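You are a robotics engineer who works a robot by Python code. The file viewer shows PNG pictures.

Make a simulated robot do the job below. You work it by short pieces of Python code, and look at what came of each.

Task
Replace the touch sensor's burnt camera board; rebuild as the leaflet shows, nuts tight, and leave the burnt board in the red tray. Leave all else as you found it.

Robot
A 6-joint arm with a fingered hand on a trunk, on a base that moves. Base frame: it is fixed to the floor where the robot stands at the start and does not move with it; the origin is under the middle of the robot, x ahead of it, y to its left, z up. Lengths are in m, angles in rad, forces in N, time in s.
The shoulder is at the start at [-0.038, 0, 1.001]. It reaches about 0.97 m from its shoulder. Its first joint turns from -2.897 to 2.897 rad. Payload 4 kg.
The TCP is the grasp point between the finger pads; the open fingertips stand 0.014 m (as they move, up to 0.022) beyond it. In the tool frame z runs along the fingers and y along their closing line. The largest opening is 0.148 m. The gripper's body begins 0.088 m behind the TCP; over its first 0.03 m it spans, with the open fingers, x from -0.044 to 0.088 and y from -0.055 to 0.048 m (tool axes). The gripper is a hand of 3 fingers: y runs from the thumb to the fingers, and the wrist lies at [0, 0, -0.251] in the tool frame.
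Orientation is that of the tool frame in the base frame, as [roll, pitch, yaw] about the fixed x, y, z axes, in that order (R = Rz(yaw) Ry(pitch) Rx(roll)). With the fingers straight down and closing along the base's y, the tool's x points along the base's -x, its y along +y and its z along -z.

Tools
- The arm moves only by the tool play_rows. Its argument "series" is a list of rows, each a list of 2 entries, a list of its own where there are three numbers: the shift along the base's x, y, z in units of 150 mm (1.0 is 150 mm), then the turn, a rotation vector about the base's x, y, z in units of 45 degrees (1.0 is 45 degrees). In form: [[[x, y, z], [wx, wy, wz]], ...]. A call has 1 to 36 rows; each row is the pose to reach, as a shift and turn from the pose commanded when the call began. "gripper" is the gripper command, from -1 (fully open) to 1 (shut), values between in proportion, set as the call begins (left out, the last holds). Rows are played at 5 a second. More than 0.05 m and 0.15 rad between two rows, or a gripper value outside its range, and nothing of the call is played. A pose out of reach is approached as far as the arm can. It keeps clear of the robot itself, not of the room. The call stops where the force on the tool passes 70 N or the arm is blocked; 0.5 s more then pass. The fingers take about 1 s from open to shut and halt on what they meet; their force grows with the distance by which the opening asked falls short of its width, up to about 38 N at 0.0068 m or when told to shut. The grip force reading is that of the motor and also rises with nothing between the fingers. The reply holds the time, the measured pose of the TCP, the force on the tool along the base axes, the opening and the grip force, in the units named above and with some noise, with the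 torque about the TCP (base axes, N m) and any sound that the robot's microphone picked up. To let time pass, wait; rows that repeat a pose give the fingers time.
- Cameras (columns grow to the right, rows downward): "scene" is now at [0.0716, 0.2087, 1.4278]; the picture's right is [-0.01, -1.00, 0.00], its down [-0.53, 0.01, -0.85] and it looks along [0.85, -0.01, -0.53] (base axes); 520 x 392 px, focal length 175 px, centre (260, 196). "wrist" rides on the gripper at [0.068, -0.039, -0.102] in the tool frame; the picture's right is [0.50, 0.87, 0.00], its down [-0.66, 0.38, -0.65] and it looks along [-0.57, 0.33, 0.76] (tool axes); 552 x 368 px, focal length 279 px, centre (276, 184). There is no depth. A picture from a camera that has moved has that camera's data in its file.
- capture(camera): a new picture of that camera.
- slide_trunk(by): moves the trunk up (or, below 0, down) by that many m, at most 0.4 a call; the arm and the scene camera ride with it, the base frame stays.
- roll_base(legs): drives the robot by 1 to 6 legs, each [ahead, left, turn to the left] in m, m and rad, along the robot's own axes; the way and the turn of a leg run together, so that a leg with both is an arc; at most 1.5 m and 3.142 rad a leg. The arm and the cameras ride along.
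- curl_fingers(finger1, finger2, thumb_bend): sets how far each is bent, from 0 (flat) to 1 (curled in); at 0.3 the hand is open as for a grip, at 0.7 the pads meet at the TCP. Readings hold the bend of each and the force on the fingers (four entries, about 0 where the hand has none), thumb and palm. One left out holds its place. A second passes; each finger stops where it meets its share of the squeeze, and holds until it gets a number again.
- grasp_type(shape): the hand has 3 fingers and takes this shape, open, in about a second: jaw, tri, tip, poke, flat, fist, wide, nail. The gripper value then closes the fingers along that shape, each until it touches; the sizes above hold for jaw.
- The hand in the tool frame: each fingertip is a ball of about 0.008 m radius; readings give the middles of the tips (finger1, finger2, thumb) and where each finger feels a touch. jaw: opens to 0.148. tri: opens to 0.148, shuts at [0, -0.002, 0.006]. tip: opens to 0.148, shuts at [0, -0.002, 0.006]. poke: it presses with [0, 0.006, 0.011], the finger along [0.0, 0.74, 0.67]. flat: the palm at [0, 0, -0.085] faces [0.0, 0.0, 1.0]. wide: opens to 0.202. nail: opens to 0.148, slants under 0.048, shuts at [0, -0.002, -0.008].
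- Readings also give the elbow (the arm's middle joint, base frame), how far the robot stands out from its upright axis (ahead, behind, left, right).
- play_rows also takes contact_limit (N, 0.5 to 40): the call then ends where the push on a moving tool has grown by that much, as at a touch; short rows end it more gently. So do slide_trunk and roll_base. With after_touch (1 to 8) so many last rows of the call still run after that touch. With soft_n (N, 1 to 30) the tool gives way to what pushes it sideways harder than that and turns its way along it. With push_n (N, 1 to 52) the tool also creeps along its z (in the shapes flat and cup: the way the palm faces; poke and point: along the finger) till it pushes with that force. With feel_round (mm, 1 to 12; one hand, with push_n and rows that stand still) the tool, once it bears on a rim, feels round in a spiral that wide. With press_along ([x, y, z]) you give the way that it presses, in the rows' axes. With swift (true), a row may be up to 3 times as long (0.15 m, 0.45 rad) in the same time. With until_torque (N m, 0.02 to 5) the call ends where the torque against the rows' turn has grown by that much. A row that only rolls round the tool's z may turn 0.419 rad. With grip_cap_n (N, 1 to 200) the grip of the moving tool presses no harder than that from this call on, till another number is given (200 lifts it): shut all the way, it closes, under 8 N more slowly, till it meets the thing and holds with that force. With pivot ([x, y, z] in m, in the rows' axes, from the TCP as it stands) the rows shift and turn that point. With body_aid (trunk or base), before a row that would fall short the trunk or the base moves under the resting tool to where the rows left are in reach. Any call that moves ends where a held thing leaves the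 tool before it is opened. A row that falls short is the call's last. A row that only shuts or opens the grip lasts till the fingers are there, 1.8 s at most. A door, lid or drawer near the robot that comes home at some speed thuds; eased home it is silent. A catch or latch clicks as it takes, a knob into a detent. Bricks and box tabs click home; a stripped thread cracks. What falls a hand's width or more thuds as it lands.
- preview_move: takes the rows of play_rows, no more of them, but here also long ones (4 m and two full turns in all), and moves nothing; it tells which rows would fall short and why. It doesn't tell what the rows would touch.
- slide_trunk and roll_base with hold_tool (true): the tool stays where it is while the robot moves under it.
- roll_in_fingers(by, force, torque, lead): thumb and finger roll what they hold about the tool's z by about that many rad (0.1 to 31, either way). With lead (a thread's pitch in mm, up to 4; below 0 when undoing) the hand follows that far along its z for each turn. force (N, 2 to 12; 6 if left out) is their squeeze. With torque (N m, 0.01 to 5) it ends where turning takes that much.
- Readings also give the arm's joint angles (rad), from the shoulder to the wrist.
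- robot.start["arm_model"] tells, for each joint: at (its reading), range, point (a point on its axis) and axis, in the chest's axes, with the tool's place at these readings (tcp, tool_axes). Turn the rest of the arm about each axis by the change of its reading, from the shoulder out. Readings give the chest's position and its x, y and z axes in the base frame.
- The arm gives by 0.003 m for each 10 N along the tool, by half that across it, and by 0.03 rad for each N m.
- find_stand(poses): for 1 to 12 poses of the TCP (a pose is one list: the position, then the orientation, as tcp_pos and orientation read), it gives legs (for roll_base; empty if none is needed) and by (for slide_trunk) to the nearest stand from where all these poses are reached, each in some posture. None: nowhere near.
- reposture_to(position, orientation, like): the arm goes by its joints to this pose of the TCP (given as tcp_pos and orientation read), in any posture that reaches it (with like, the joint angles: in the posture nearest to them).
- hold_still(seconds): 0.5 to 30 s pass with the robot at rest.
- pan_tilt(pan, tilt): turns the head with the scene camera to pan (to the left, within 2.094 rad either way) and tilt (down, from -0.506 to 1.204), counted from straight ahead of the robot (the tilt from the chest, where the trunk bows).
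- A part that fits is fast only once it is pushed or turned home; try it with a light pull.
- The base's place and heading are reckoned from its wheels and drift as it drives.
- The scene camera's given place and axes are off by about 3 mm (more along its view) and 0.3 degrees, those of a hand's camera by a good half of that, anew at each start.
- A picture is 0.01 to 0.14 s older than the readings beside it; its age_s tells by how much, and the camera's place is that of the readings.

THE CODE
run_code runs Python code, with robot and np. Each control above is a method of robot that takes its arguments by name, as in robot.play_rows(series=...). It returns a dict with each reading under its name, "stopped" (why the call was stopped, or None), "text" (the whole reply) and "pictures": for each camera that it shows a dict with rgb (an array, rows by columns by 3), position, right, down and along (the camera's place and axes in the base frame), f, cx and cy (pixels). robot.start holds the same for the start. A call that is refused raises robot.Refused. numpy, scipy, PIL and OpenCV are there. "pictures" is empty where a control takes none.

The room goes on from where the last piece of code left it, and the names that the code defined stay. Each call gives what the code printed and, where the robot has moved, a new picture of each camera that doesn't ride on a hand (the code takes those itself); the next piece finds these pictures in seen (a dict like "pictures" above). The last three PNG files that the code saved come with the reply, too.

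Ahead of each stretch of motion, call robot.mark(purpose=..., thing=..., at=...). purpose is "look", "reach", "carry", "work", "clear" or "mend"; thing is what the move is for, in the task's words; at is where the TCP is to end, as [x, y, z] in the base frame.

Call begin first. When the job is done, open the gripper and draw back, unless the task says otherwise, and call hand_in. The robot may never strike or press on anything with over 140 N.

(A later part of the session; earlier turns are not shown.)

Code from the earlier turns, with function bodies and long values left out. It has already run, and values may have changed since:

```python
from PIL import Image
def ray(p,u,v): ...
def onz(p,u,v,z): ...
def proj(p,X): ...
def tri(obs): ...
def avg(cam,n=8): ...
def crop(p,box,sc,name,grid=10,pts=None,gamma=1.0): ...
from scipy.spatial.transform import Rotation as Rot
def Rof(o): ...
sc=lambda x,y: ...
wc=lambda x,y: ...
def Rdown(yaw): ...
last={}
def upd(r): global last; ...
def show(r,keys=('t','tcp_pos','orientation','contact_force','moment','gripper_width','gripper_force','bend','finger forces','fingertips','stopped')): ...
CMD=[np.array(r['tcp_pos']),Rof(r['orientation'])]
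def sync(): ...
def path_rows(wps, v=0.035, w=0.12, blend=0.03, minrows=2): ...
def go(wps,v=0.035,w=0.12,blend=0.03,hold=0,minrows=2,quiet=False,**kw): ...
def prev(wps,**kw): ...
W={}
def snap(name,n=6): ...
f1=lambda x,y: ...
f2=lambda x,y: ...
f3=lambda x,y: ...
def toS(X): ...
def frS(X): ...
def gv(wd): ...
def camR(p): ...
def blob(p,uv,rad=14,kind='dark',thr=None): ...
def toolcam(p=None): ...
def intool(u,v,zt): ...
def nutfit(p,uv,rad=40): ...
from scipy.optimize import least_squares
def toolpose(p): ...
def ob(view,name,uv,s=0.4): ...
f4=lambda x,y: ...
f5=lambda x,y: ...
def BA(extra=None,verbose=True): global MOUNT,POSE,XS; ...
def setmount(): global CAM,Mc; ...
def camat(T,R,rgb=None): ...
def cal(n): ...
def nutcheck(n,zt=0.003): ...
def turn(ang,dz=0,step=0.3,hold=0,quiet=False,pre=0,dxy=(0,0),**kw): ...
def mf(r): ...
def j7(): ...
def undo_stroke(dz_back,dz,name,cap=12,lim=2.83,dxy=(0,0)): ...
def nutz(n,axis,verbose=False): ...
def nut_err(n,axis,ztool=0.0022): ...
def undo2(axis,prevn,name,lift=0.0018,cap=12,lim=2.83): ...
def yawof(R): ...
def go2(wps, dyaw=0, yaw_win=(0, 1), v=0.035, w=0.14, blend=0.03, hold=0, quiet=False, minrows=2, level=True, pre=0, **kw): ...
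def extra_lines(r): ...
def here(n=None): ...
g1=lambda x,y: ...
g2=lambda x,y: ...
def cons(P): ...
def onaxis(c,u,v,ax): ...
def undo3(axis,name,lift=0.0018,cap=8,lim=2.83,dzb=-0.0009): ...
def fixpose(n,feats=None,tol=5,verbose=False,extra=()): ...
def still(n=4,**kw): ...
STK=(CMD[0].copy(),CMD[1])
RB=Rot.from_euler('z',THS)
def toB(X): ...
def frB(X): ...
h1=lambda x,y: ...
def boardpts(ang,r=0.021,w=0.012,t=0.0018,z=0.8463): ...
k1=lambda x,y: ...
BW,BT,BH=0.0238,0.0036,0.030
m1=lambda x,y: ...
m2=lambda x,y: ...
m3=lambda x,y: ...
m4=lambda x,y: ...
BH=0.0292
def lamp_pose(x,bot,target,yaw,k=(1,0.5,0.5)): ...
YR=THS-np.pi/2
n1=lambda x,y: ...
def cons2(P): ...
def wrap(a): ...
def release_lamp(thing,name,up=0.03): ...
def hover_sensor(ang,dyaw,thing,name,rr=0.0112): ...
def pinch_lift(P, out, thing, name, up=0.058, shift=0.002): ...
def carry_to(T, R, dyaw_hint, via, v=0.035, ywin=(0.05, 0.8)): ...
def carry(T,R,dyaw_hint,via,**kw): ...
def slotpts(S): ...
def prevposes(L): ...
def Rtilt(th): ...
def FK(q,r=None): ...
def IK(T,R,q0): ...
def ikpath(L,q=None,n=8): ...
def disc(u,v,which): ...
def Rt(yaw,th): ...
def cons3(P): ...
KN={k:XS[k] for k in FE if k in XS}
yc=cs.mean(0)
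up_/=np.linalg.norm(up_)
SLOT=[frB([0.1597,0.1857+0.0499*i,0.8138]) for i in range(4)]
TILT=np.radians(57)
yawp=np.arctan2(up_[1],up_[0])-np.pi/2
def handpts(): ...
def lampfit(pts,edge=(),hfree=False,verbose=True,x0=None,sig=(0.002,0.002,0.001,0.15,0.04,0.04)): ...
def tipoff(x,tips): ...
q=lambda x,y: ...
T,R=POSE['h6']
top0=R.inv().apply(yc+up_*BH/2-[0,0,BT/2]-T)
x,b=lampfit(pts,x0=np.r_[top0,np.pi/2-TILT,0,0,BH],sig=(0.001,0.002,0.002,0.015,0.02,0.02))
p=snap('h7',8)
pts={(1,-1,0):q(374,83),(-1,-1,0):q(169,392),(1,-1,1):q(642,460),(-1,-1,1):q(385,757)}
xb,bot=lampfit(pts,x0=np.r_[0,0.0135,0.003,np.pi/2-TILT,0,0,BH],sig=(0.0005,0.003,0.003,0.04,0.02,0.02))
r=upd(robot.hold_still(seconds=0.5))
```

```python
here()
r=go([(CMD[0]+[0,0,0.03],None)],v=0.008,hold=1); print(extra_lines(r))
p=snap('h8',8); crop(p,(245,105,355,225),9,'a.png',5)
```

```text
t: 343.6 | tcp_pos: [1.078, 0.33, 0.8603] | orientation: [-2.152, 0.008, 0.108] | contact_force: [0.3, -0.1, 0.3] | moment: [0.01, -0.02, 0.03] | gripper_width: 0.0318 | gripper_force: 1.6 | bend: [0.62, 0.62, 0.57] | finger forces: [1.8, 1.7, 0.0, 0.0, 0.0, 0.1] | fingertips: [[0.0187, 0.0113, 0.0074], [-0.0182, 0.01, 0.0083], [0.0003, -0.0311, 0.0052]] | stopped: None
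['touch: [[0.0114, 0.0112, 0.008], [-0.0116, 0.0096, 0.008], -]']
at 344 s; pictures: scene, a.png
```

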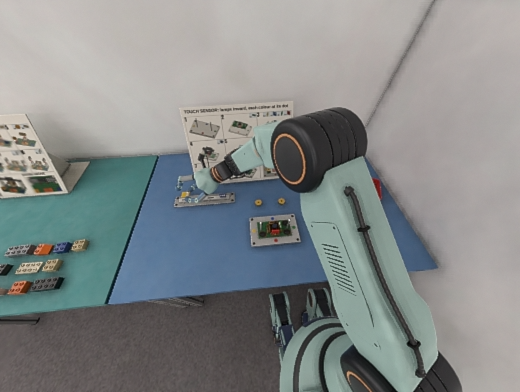

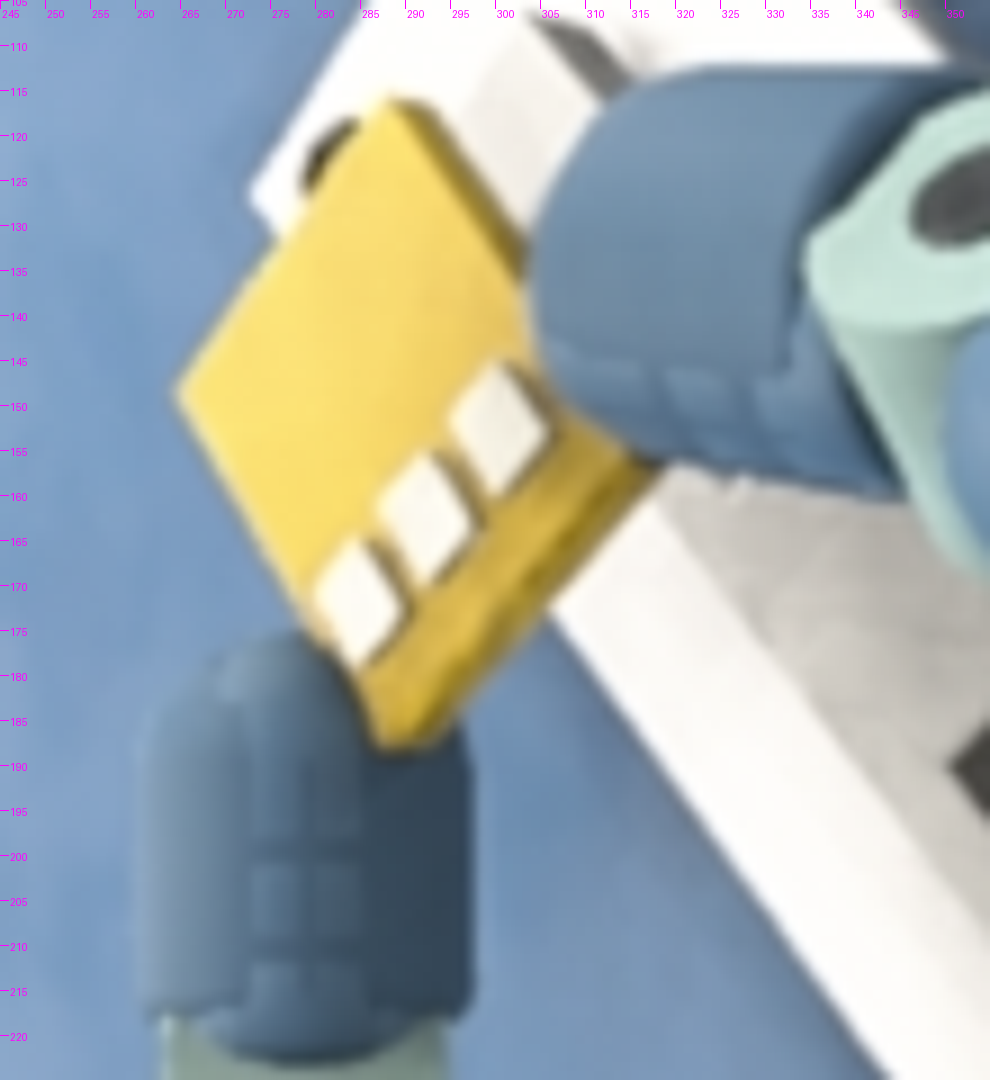

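```python
pts={(1,-1,0):q(388,91),(1,1,0):q(430,100),(-1,-1,0):q(170,393),(1,-1,1):q(632,457),(1,1,1):q(670,462),(-1,-1,1):q(378,750),(-1,1,1):q(432,748)}
xb,bot=lampfit(pts,x0=np.r_[0,0.0135,0.003,np.pi/2-TILT,0,0,BH],sig=(0.0005,0.003,0.003,0.1,0.03,0.03))
print(tipoff(xb,list(p['tips'][:2])))
Ri=Rt(YR,-np.radians(23)); Ti=SLOT[3]+[0,0,0.006]-Ri.apply(bot); print(toB(Ti),RB.inv().apply(Ri.apply(Rot.from_rotvec(xb[3:6]).apply([0,0,1]))))
robot.mark(purpose='carry',thing='yellow lamp board',at=list(Ti-[0,0,0.013]))
x=CMD[0]; wp=[(x+[0,0,0.008],Rt(yawp+0.3,0.3)),(np.r_[Ti[:2],0.868],Rt(YR-0.3,-0.2)),(Ti,Ri)]
ikpath(wp)
r=go(wp,v=0.02,w=0.11,blend=0.04,hold=1); print(extra_lines(r))
p=snap('h9',10); c=fixpose('h9',feats=['rS1','rS2','rS3','rS4'],verbose=True); T,R=POSE['h9']; print('bottom',toB(T+R.apply(bot)),toB(SLOT[3]))
def lampcorners(x,T=np.zeros(3),R=Rot.identity()): return [T+R.apply(x[:3]+Rot.from_rotvec(x[3:6]).apply([a*BW/2,-BT/2,z])) for a in(-1,1) for z in(0,BH)]
crop(c,(235,85,345,205),9,'a.png',5,pts=slotpts(SLOT[3])+lampcorners(xb,T,R)); crop(c,(0,0,552,368),2,'b.png',20)
```

```text
top [ 0.2774 13.4984  4.1627] rot deg [29.4685  0.6375  1.243 ] h 0.0292 bottom [ 0.7474 -0.8577 29.5766] res 1.5
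[array([18.3, -0.7,  4.2]), array([-18.6,  -0.7,   5. ])]
[0.1489 0.3347 0.8474] [-0.1125  0.0161 -0.9935]
[-0.63  0.74  1.06  0.19  1.09  1.83] err 0.0000 
[-0.84  0.79  0.99 -0.36  1.16  1.26] err 0.0000 
[-0.88  0.7   1.3  -0.62  0.84  1.23] err 0.0000 
t: 348.5 | tcp_pos: [1.0649, 0.349, 0.8463] | orientation: [2.743, -0.006, 1.689] | contact_force: [0.3, 0.8, 0.1] | moment: [0.01, -0.04, 0.02] | gripper_width: 0.0319 | gripper_force: 1.5 | bend: [0.62, 0.62, 0.57] | finger forces: [1.6, 1.6, 0.0, 0.0, 0.0, 0.0] | fingertips: [[0.0187, 0.0113, 0.0074], [-0.0182, 0.01, 0.0083], [0.0003, -0.0311, 0.0052]] | stopped: None
['touch: [[0.0125, 0.011, 0.0073], [-0.0127, 0.0099, 0.0083], -]']
  fix h9 ['rS1', 'rS3', 'rS4'] [ 0.3156  0.5228  0.3229  0.0812 -0.1075 -0.187 ] 0.3 [1.0644 0.3495 0.8465] [ 2.7427 -0.0057  1.6893]
bottom [0.1596 0.3356 0.8189] [0.1597 0.3354 0.8138]
at 349 s; pictures: scene, a.png, b.png
```

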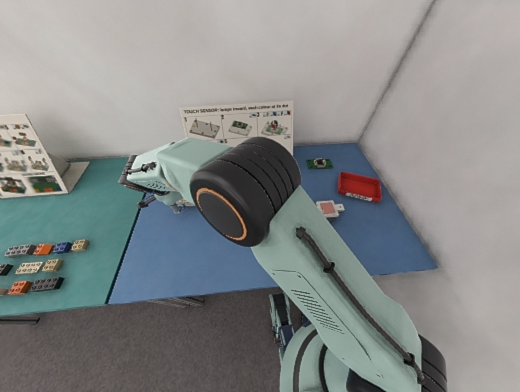

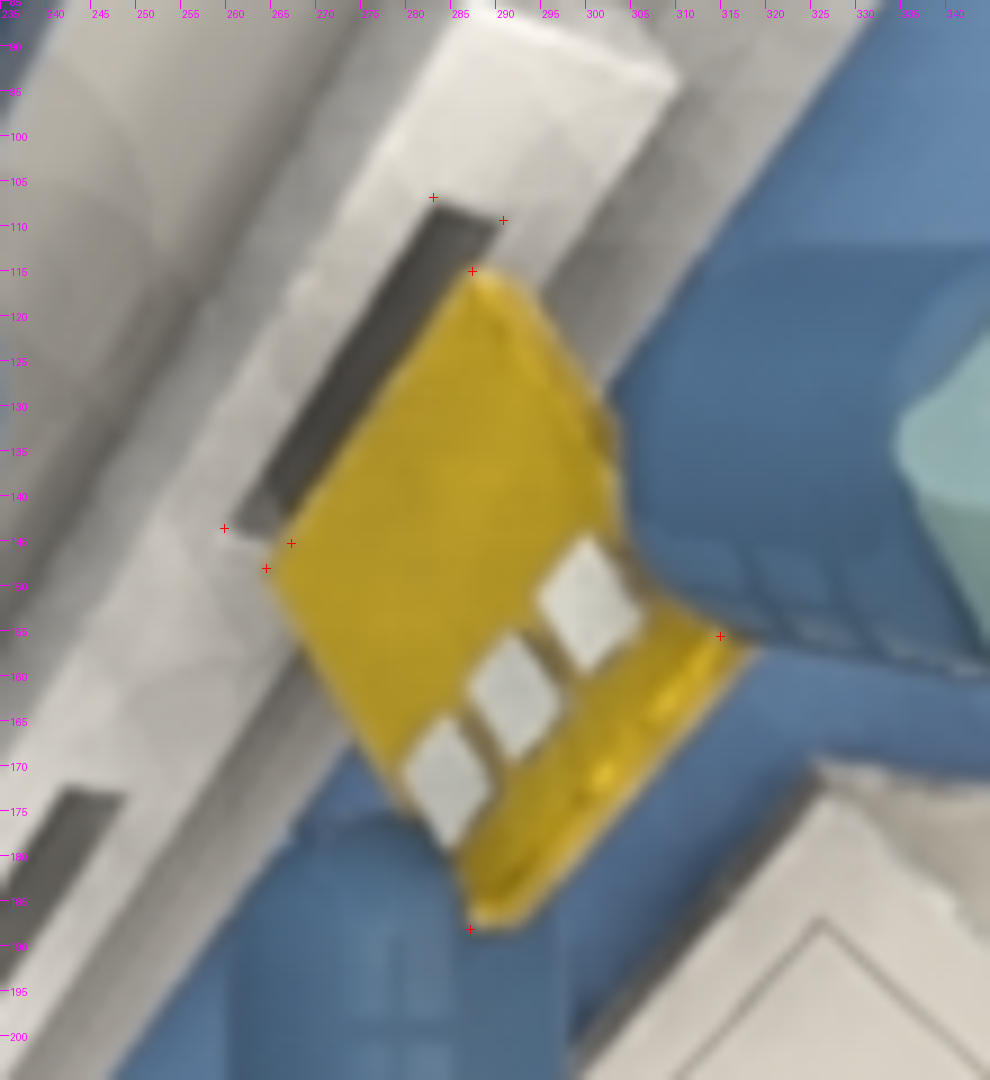

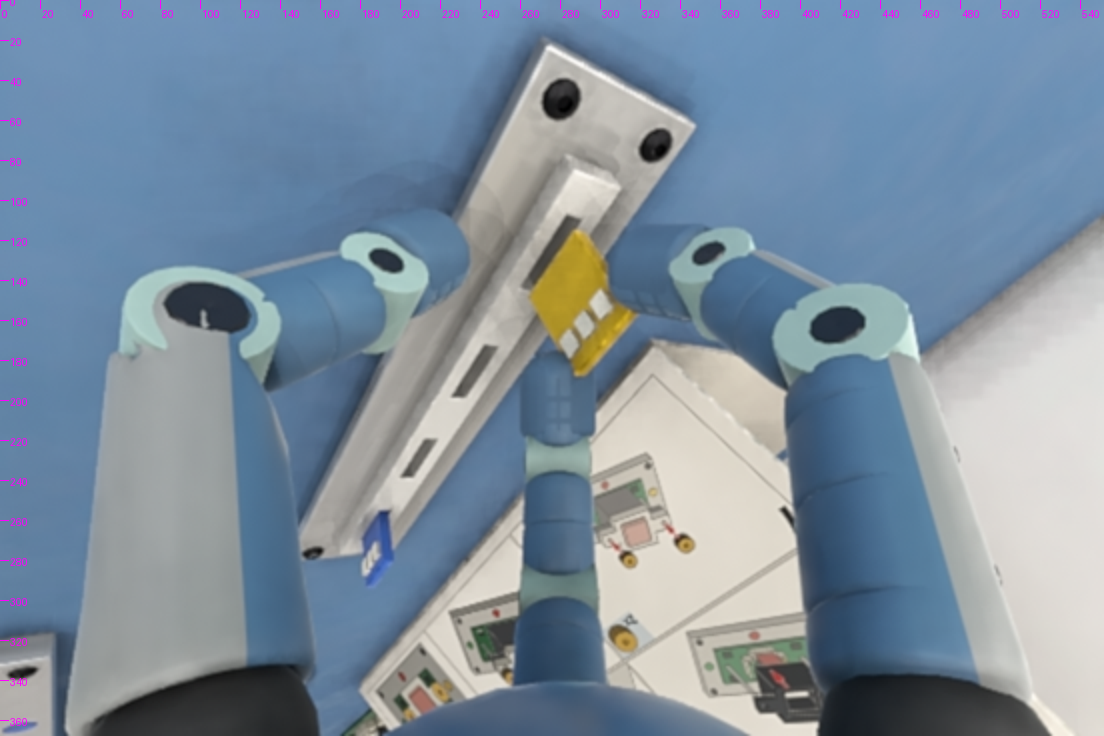

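```python
here('h9')
d=RB.apply([-0.0005,-0.0002,0])
r=go([(CMD[0]+[0,0,-0.005],None),(CMD[0]+d+[0,0,-0.0128],None)],v=0.0018,blend=0.001,contact_limit=1.5); print(extra_lines(r))
p=snap('h10',8); c=fixpose('h10',feats=['rS1','rS2','rS3','rS4'],verbose=True); T,R=POSE['h10']; print('bottom',toB(T+R.apply(bot)),toB(SLOT[3]))
crop(c,(235,85,345,205),9,'a.png',5,pts=slotpts(SLOT[3])+lampcorners(xb,T,R))
```

```text
t: 350.6 | tcp_pos: [1.0637, 0.3498, 0.8342] | orientation: [2.743, -0.006, 1.689] | contact_force: [0.2, -0.2, -0.2] | moment: [-0.02, -0.01, -0.01] | gripper_width: 0.0319 | gripper_force: 2.1 | bend: [0.62, 0.63, 0.57] | finger forces: [1.7, 1.6, 0.1, 0.0, 0.1, 0.1] | fingertips: [[0.0187, 0.0113, 0.0074], [-0.0182, 0.01, 0.0083], [0.0003, -0.0311, 0.0052]] | stopped: None
['touch: [[0.0132, 0.0113, 0.0084], [-0.0115, 0.0115, 0.0079], -]']
  fix h10 ['rS1', 'rS3', 'rS4'] [ 0.4202 -0.0857  0.1325  0.9872 -0.0077 -0.8822] 0.5 [1.0638 0.3487 0.8343] [ 2.7424 -0.0062  1.6893]
bottom [0.1589 0.3349 0.8067] [0.1597 0.3354 0.8138]
at 351 s; pictures: scene, a.png
```

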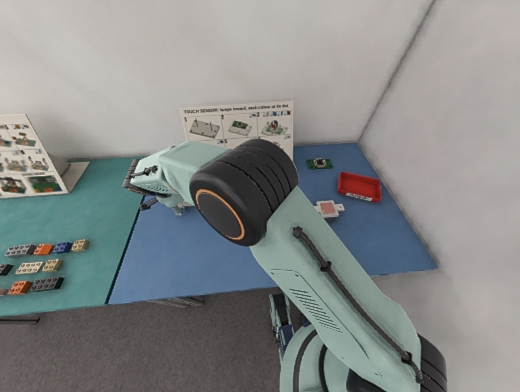

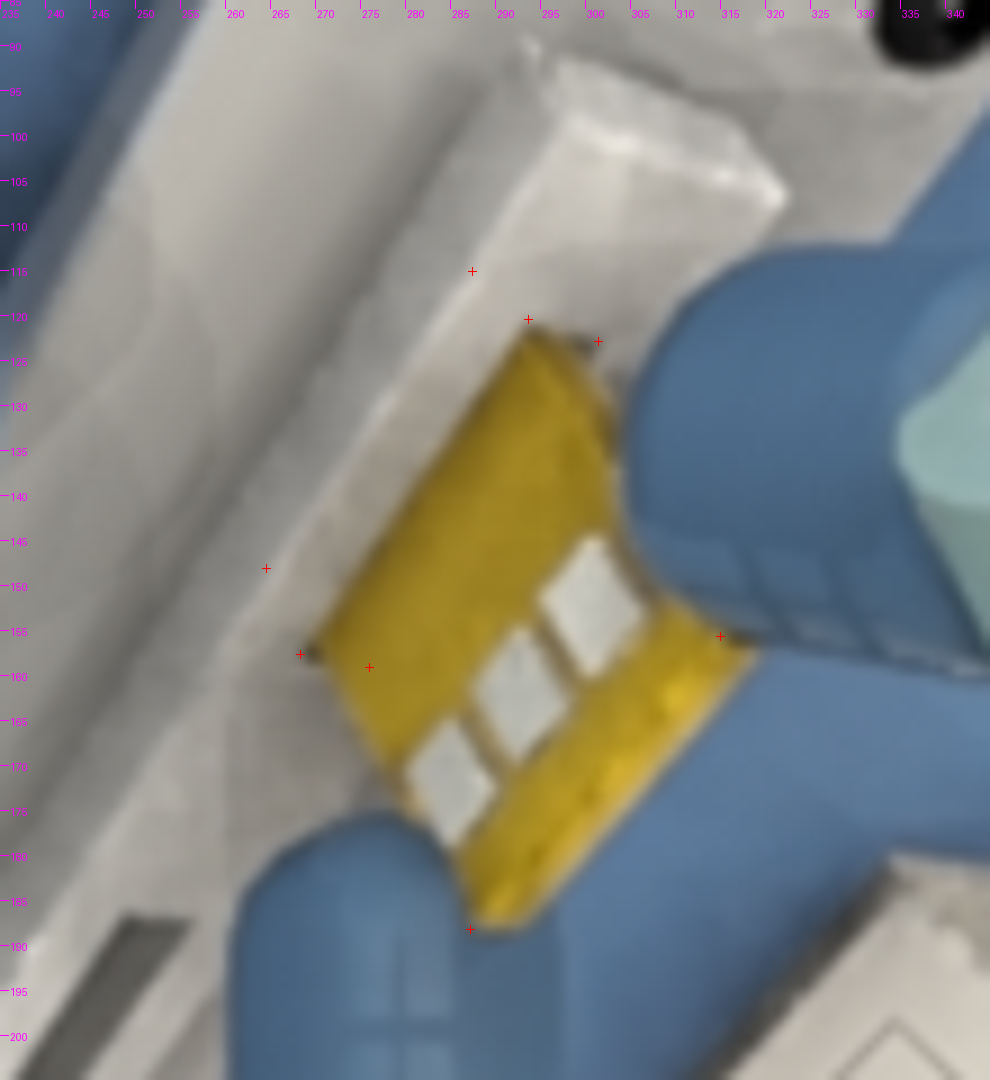

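```python
here('h10')
robot.mark(purpose='clear',thing='yellow lamp board',at=list(CMD[0]+[0,0,0.04]))
r=upd(robot.curl_fingers(finger1=0.595,finger2=0.595)); print(r['bend'],r['finger forces'],r['fingertips'])
x=CMD[0]
r=go([(x+[0,0,0.02],None),(x+[0,0,0.04],Rdown(YR))],v=0.014,blend=0.01)
p=snap('h11',8); c=fixpose('h11',feats=['rS1','rS2','rS3','rS4'],verbose=True); crop(c,(230,50,350,170),8,'b.png',5)
r=upd(robot.curl_fingers(thumb_bend=0.27))
here('h11')
c=hover_sensor(-np.pi/2,-np.pi/2,'green lamp board','i1',rr=0.0098)
crop(c,(240,90,340,200),10,'a.png',5,pts=boardpts(-np.pi/2),gamma=0.7)
```

```text
[0.59, 0.6, 0.57] [0.0, 0.1, 0.0, 0.0, 0.1, 0.1] [[0.0234, 0.014, 0.0059], [-0.0233, 0.0137, 0.0058], [0.0003, -0.0311, 0.0052]]
t: 353.5 | tcp_pos: [1.0638, 0.3504, 0.8741] | orientation: [3.141, 0.007, 1.692] | contact_force: [0.0, -0.6, 0.1] | moment: [0.01, 0.0, -0.03] | gripper_width: 0.0373 | gripper_force: 0.0 | bend: [0.59, 0.59, 0.57] | finger forces: [0.1, 0.1, 0.0, 0.1, 0.0, 0.0] | fingertips: [[0.0263, 0.0139, 0.006], [-0.0244, 0.0131, 0.0058], [0.0003, -0.0311, 0.0052]] | stopped: None
  fix h11 ['rS1', 'rS2', 'rS3', 'rS4'] [ 0.2439 -0.5079  0.0284  0.0817 -0.1252 -0.209 ] 0.2 [1.0644 0.3496 0.874 ] [3.1396 0.0072 1.691 ]
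t: 358.4 | tcp_pos: [0.9554, -0.0107, 0.865] | orientation: [-3.135, -0.002, 0.113] | contact_force: [0.4, 1.4, 0.5] | moment: [0.02, -0.02, -0.01] | gripper_width: 0.0746 | gripper_force: 0.5 | bend: [0.59, 0.59, 0.45] | finger forces: [0.0, 0.0, 0.0, 0.1, 0.8, 0.0] | fingertips: [[0.0263, 0.0139, 0.006], [-0.0244, 0.0131, 0.0058], [-0.0002, -0.0722, 0.0074]] | stopped: None
  j7 1.991 F [0.4 1.4 0.5] ['touch: [-, -, [0.0013, -0.0607, -0.0128]]']
  fix i1 ['sFR', 'sBR', 'yellow', 'blue'] [ 0.0618 -0.1881  0.5686 -0.0168  0.2953  0.84  ] 2.5 [ 0.9546 -0.0099  0.8658] [-3.136  -0.0019  0.1149]
[-0.0013 -0.0098  0.8658] -3.141551661043671
at 358 s; pictures: scene, b.png, a.png
```

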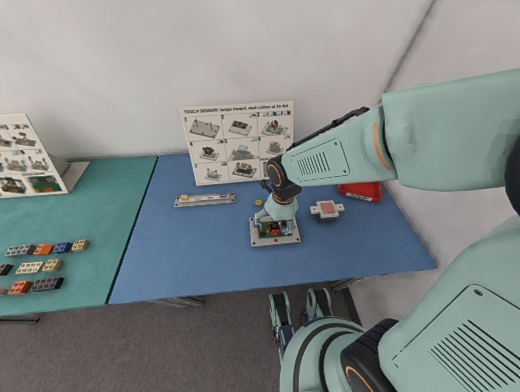

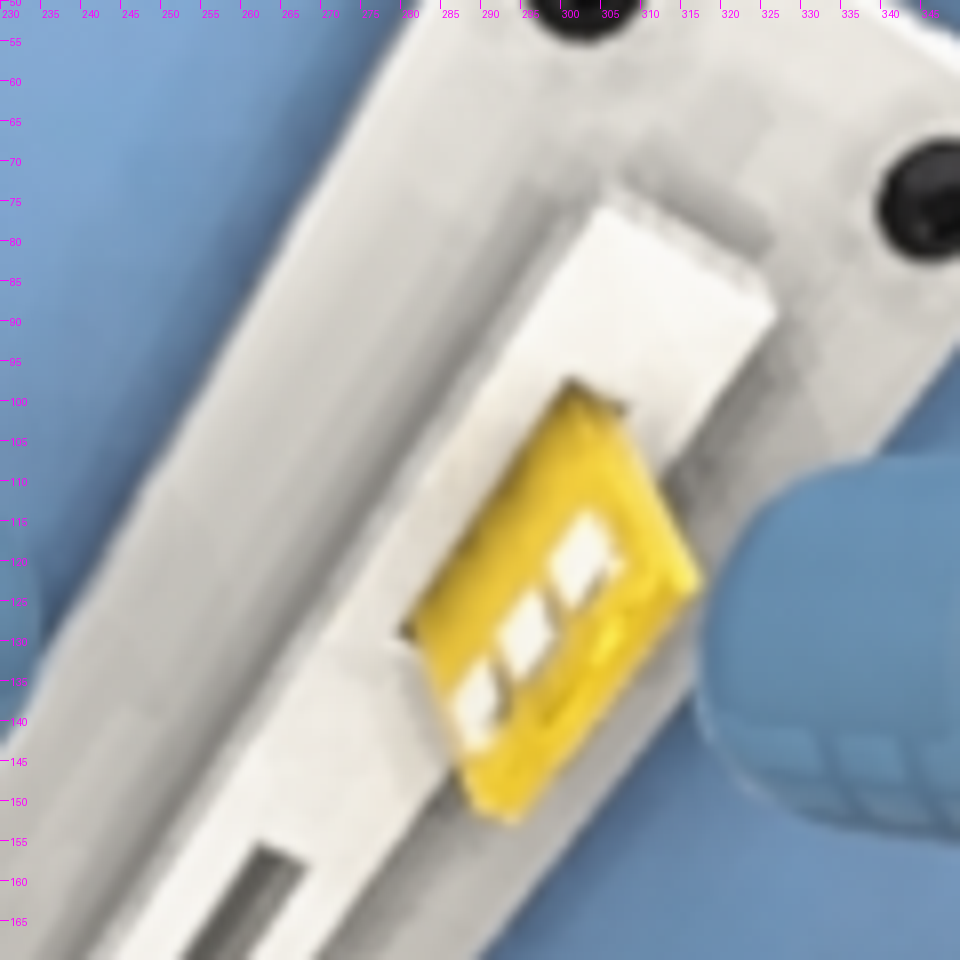

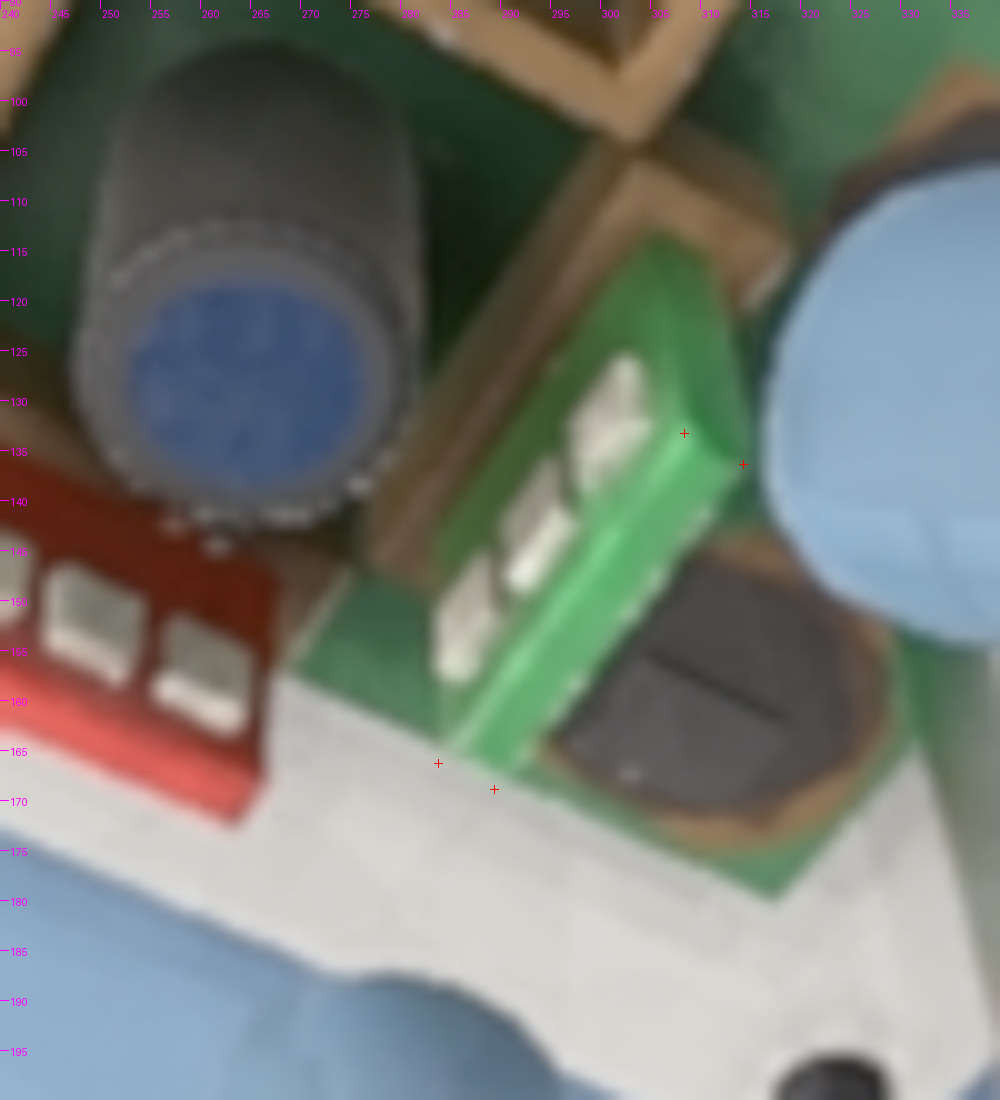

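```python
r=upd(robot.curl_fingers(thumb_bend=0.27)); show(r); print(extra_lines(r))
```

```text
t: 359.7 | tcp_pos: [0.9555, -0.0108, 0.8652] | orientation: [-3.135, -0.004, 0.113] | contact_force: [0.1, -0.4, 0.0] | moment: [0.02, 0.01, -0.03] | gripper_width: 0.0811 | gripper_force: 0.0 | bend: [0.59, 0.59, 0.34] | finger forces: [0.0, 0.0, 0.0, 0.0, 0.1, 0.0] | fingertips: [[0.0263, 0.0139, 0.006], [-0.0244, 0.0131, 0.0058], [0.0, -0.0789, 0.0062]] | stopped: None
[]
at 360 s; pictures: scene
```

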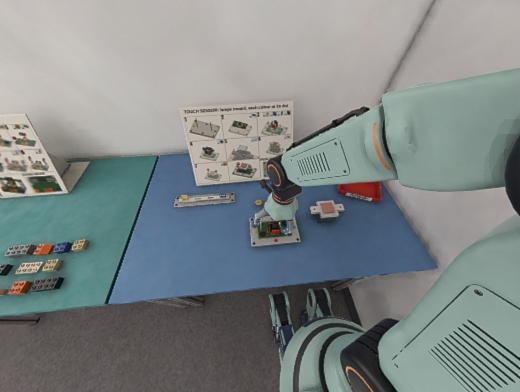

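```python
r=upd(robot.hold_still(seconds=1.0)); show(r); print(extra_lines(r))
p=snap('i2',10); c=fixpose('i2',verbose=2); crop(c,(270,110,330,180),14,'a.png',5,pts=boardpts(-np.pi/2),gamma=0.7); crop(c,(0,0,552,368),2,'b.png',20)
```

```text
t: 360.7 | tcp_pos: [0.9555, -0.0108, 0.8652] | orientation: [-3.135, -0.004, 0.113] | contact_force: [0.1, -0.2, 0.1] | moment: [-0.01, 0.0, 0.0] | gripper_width: 0.0897 | gripper_force: 0.1 | bend: [0.59, 0.59, 0.32] | finger forces: [0.1, 0.1, 0.1, 0.0, 0.1, 0.0] | fingertips: [[0.0263, 0.0139, 0.006], [-0.0244, 0.0131, 0.0058], [0.0003, -0.0872, 0.0037]] | stopped: None
[]
    sFR [-0.2174 -0.8323] 0.97
    sBR [-0.6401 -0.5164] 1.03
    sFL [ 0.4392 -0.8814] 1.05
    green [-2.0963  2.9804] 0.31
    yellow [-0.1108 -1.2602] 1.08
    blue [-0.5491  0.2443] 1.05
  fix i2 ['sFR', 'sBR', 'sFL', 'yellow', 'blue'] [ 0.0496 -0.22    0.6644  0.2595  0.6728  0.729 ] 2.6 [ 0.9548 -0.01    0.866 ] [-3.1359 -0.0029  0.1148]
at 361 s; pictures: scene, a.png, b.png
```

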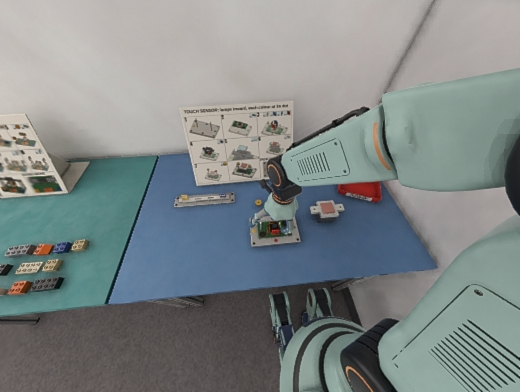

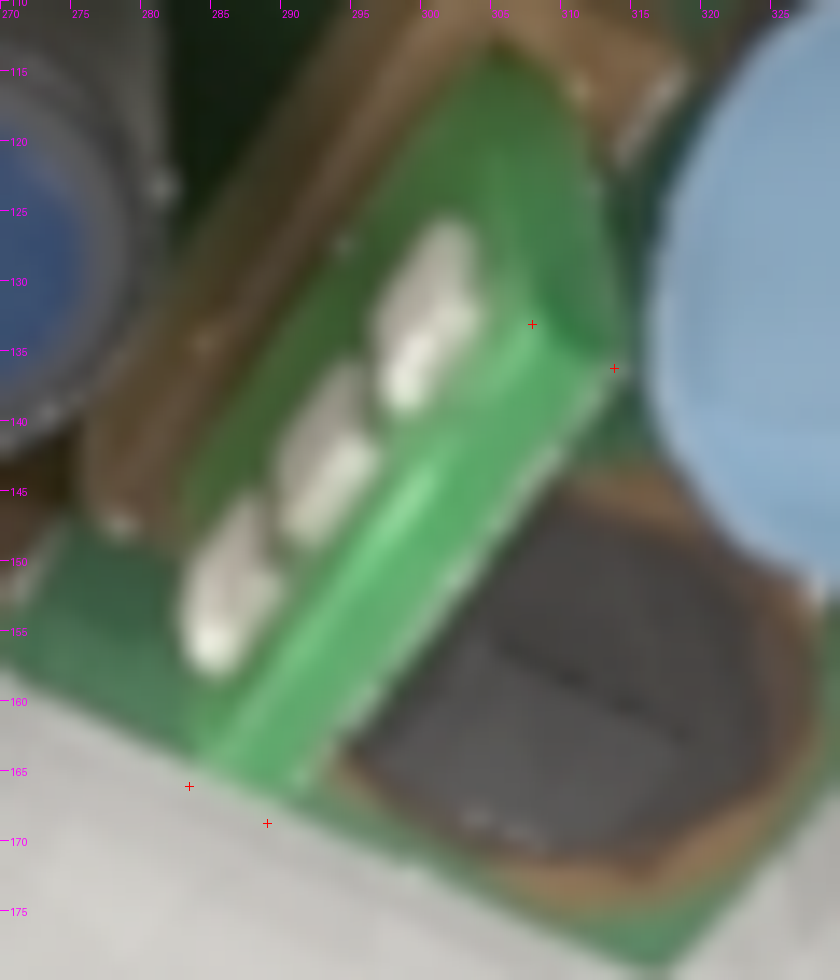

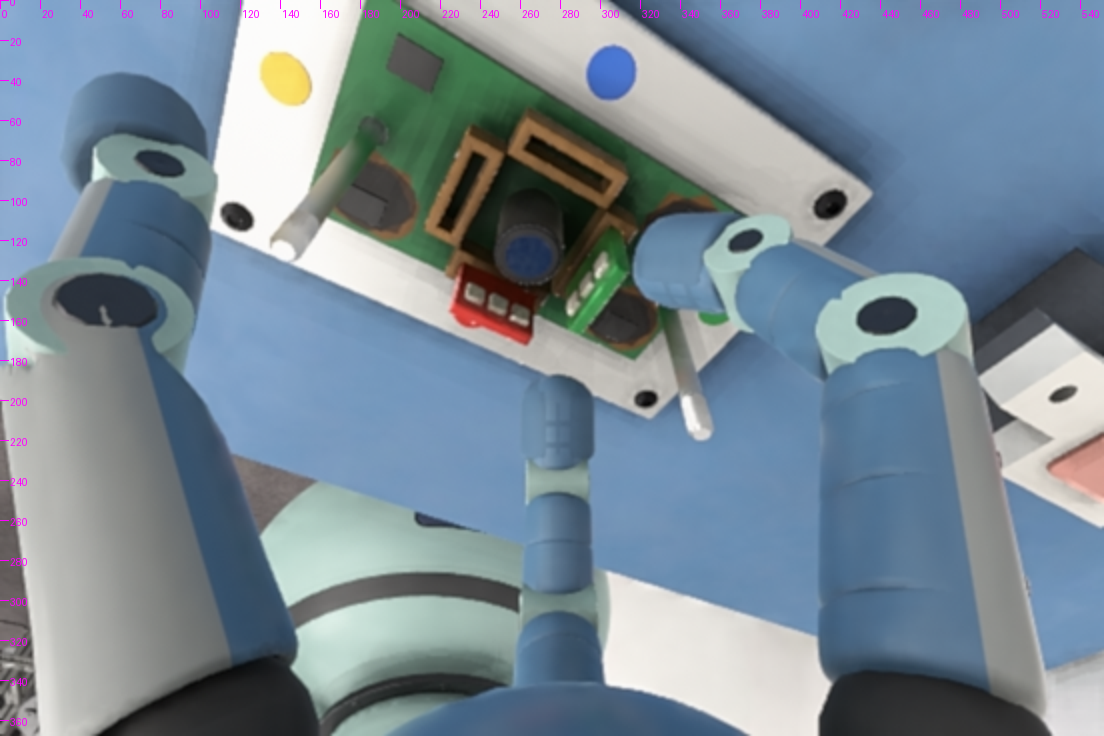

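```python
def pinch(P,name,R=None):
    go([(np.r_[P[:2],P[2]+0.014],R),(P,R)],v=0.007,blend=0.006,quiet=True)
    snap(name+'o',4); c=fixpose(name+'o',verbose=True); print('err',RB.inv().apply(POSE[name+'o'][0]-P)*1000,last['finger forces'])
    r0=robot.curl_fingers(finger1=0.655,finger2=0.655)
    r=upd(robot.hold_still(seconds=0.7))
    print('touch',r0['finger forces'][:2],'held',r['finger forces'],r['fingertips'][:2],extra_lines(r))
    snap(name,8); return fixpose(name,verbose=True)
here('i2')
c=pinch(frB([0,-0.0098,0.8463]),'i3'); crop(c,(255,120,335,205),12,'a.png',5,gamma=0.7); crop(cal('i3o'),(255,120,335,205),12,'b.png',5,gamma=0.7,pts=boardpts(-np.pi/2))
```

```text
fix i3o ['sFR', 'sBR', 'green', 'yellow', 'blue'] [-0.0735 -0.1381 -0.2048 -0.0756  0.4547  0.5145] 3.2 [ 0.9565 -0.0099  0.846 ] [-3.136  -0.0013  0.1146]
err [ 0.5401 -0.2113 -0.2734] [0.0, 0.1, 0.1, 0.1, 0.1, 0.1]
touch [1.6, 1.6] held [3.4, 3.5, 0.1, 0.1, 0.0, 0.0] [[0.0178, 0.0099, 0.0074], [-0.0182, 0.0096, 0.0072]] ['touch: [[0.0117, 0.0096, 0.0069], [-0.0126, 0.0098, 0.0069], -]']
  fix i3 ['sFR', 'sBR', 'yellow', 'blue'] [-0.0012 -0.1229 -0.1973 -0.0145  0.6146  0.8197] 2.9 [ 0.9566 -0.0098  0.8462] [-3.1357 -0.0026  0.115 ]
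at 364 s; pictures: scene, a.png, b.png
```

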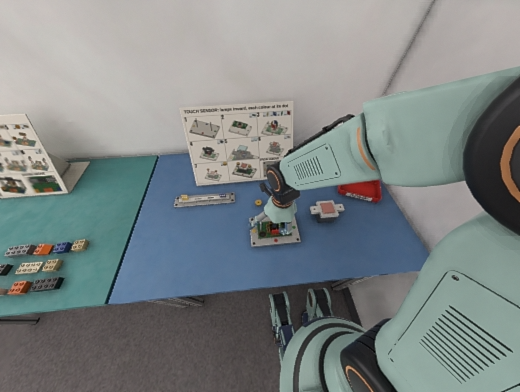

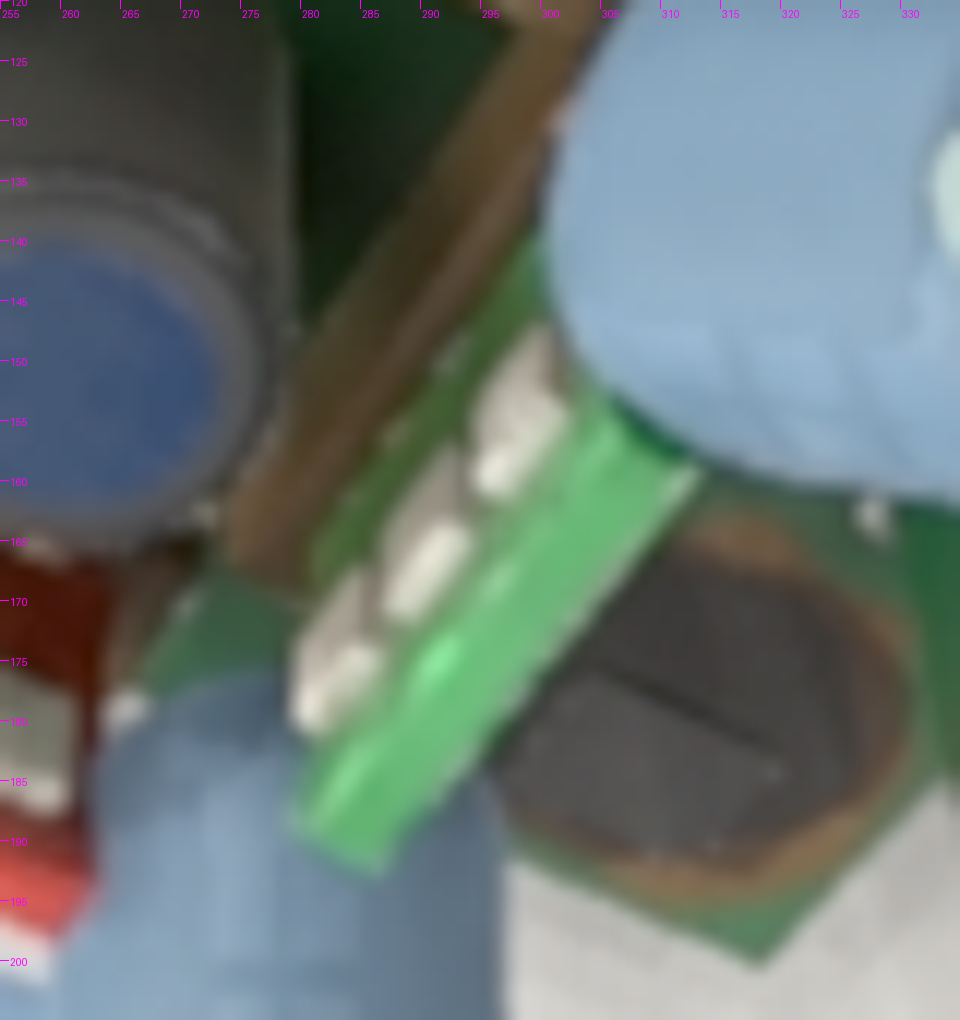

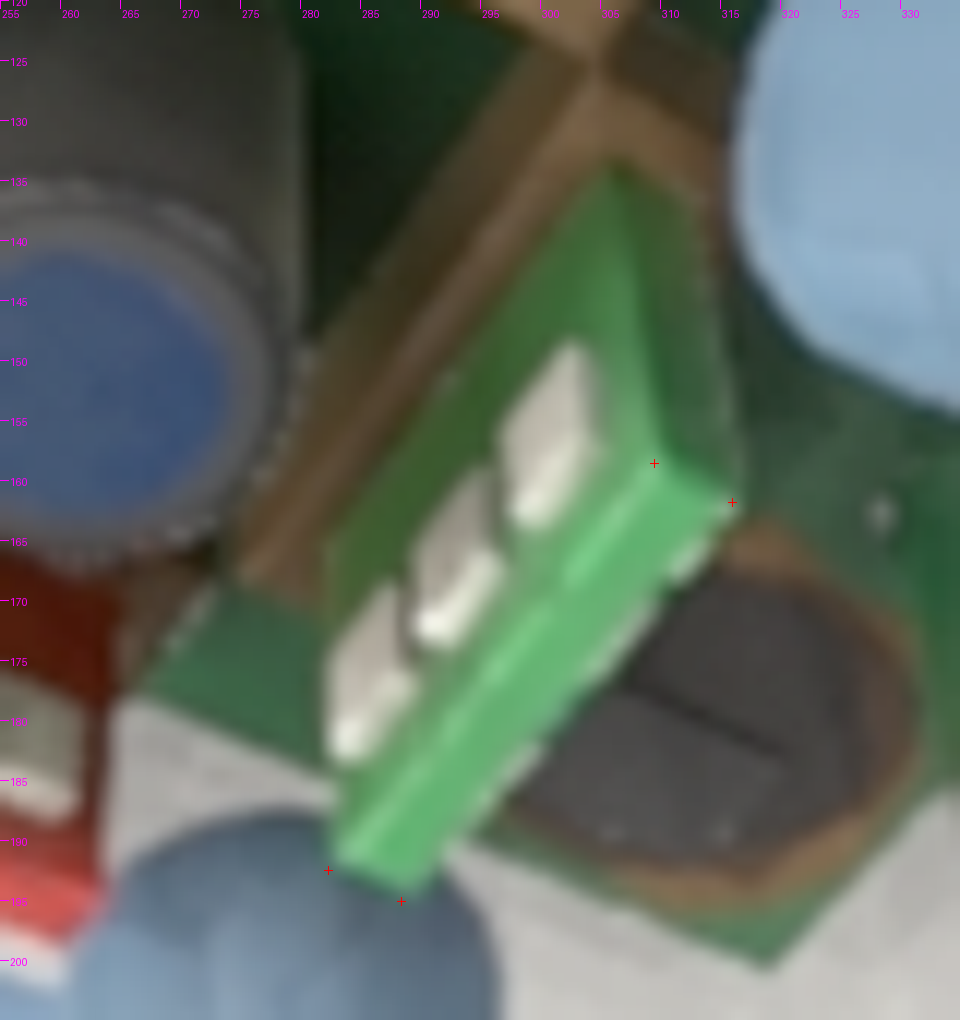

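```python
q=lambda x,y:(255+x/12,120+y/12)
pts={(1,-1,1):q(612,418),(1,1,1):q(700,468),(-1,-1,1):q(293,835),(-1,1,1):q(380,882)}
x,b=lampfit(pts,x0=[0,0.0095,0,-0.05,0,0,BH],sig=(0.002,0.002,0.0005,0.02,0.02,0.03)); off=tipoff(x,last['fingertips'][:2]); print(off)
if max(abs(o[1]) for o in off)<1.5:
    here('i3'); robot.mark(purpose='carry',thing='green lamp board',at=list(CMD[0]+[0,0,0.058]))
    o=RB.apply([0,-0.001,0])
    go2([CMD[0]+o+[0,0,0.003],CMD[0]+o+[0,0,0.058]],v=lambda s,L:np.where(s<0.011,0.004,0.016),blend=0.002,level=False)
    snap('i4',12); c=fixpose('i4',verbose=True); crop(c,(255,110,335,200),12,'b.png',5,gamma=0.8)
```

```text
top [ 0.1578  9.0123 -0.1543] rot deg [-3.2344 -0.7366 -0.5702] h 0.0292 bottom [-0.2092 10.6616 28.9967] res 1.3
[array([17.7,  0.6,  7.4]), array([-18.3,  -0. ,   7.6])]
t: 365.7 | tcp_pos: [0.9566, -0.0109, 0.9052] | orientation: [-3.135, -0.004, 0.113] | contact_force: [-0.4, 0.1, 0.4] | moment: [-0.02, 0.02, -0.01] | gripper_width: 0.0888 | gripper_force: 3.1 | bend: [0.63, 0.63, 0.29] | finger forces: [3.5, 3.5, 0.0, 0.0, 0.0, 0.0] | fingertips: [[0.0178, 0.0099, 0.0074], [-0.0182, 0.0096, 0.0072], [-0.001, -0.0914, 0.002]] | stopped: None
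  j7 1.981 F [-0.4  0.1  0.4] ['touch: [[0.0118, 0.0098, 0.0065], [-0.0119, 0.0101, 0.0081], -]']
  fix i4 ['sFR', 'sBR', 'sFL', 'yellow', 'blue'] [ 0.4014  0.1803 -0.275   0.3658  0.1153  0.7534] 2.4 [ 0.9565 -0.0107  0.9044] [-3.1353 -0.0038  0.1149]
at 366 s; pictures: scene, b.png
```

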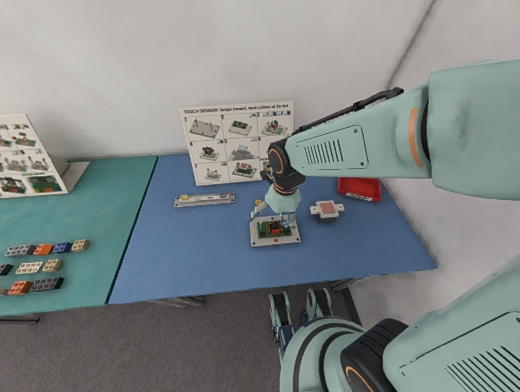

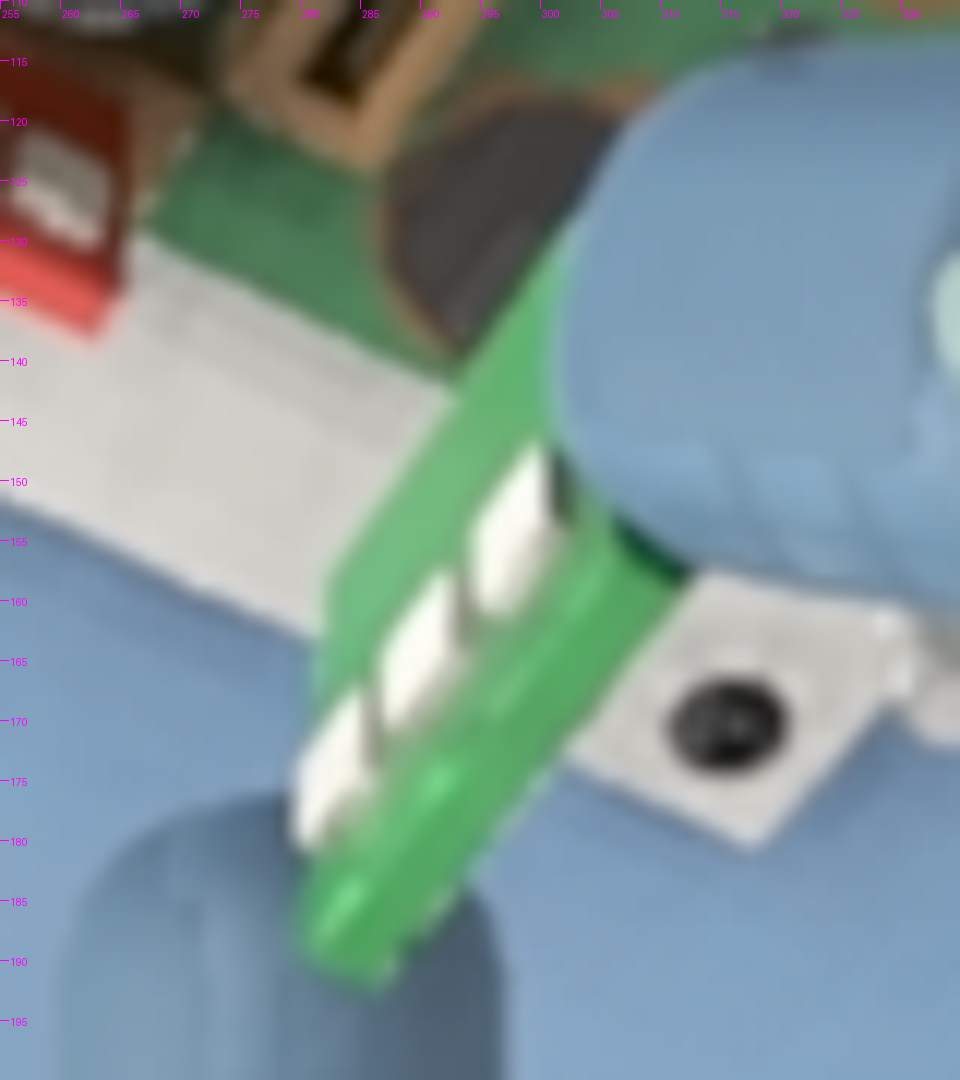

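```python
import inspect
print(SLOT, STK, list(KN.keys()))
crop(W['i4'],(255,110,345,210),12,'a.png')
Image.fromarray(W['i4']['rgb']).resize((1104,736),Image.BICUBIC).save('b.png')
```

```text
(wps, dyaw=0, yaw_win=(0, 1), v=0.035, w=0.14, blend=0.03, hold=0, quiet=False, minrows=2, level=True, pre=0, **kw)
[array([1.0922, 0.2028, 0.8138]), array([1.0865, 0.2524, 0.8138]), array([1.0808, 0.302 , 0.8138]), array([1.075 , 0.3515, 0.8138])] (array([ 1.0205, -0.192 ,  0.8327]), Rotation.from_matrix(array([[-0.1175,  0.9931, -0.0032],
                            [ 0.9931,  0.1175,  0.0025],
                            [ 0.0029, -0.0029, -1.    ]]))) ['sFR', 'sBR', 'sFL', 'sBL', 'green', 'red', 'yellow', 'blue', 'rS1', 'rS2', 'rS3', 'rS4']
at 366 s; pictures: a.png, b.png
```

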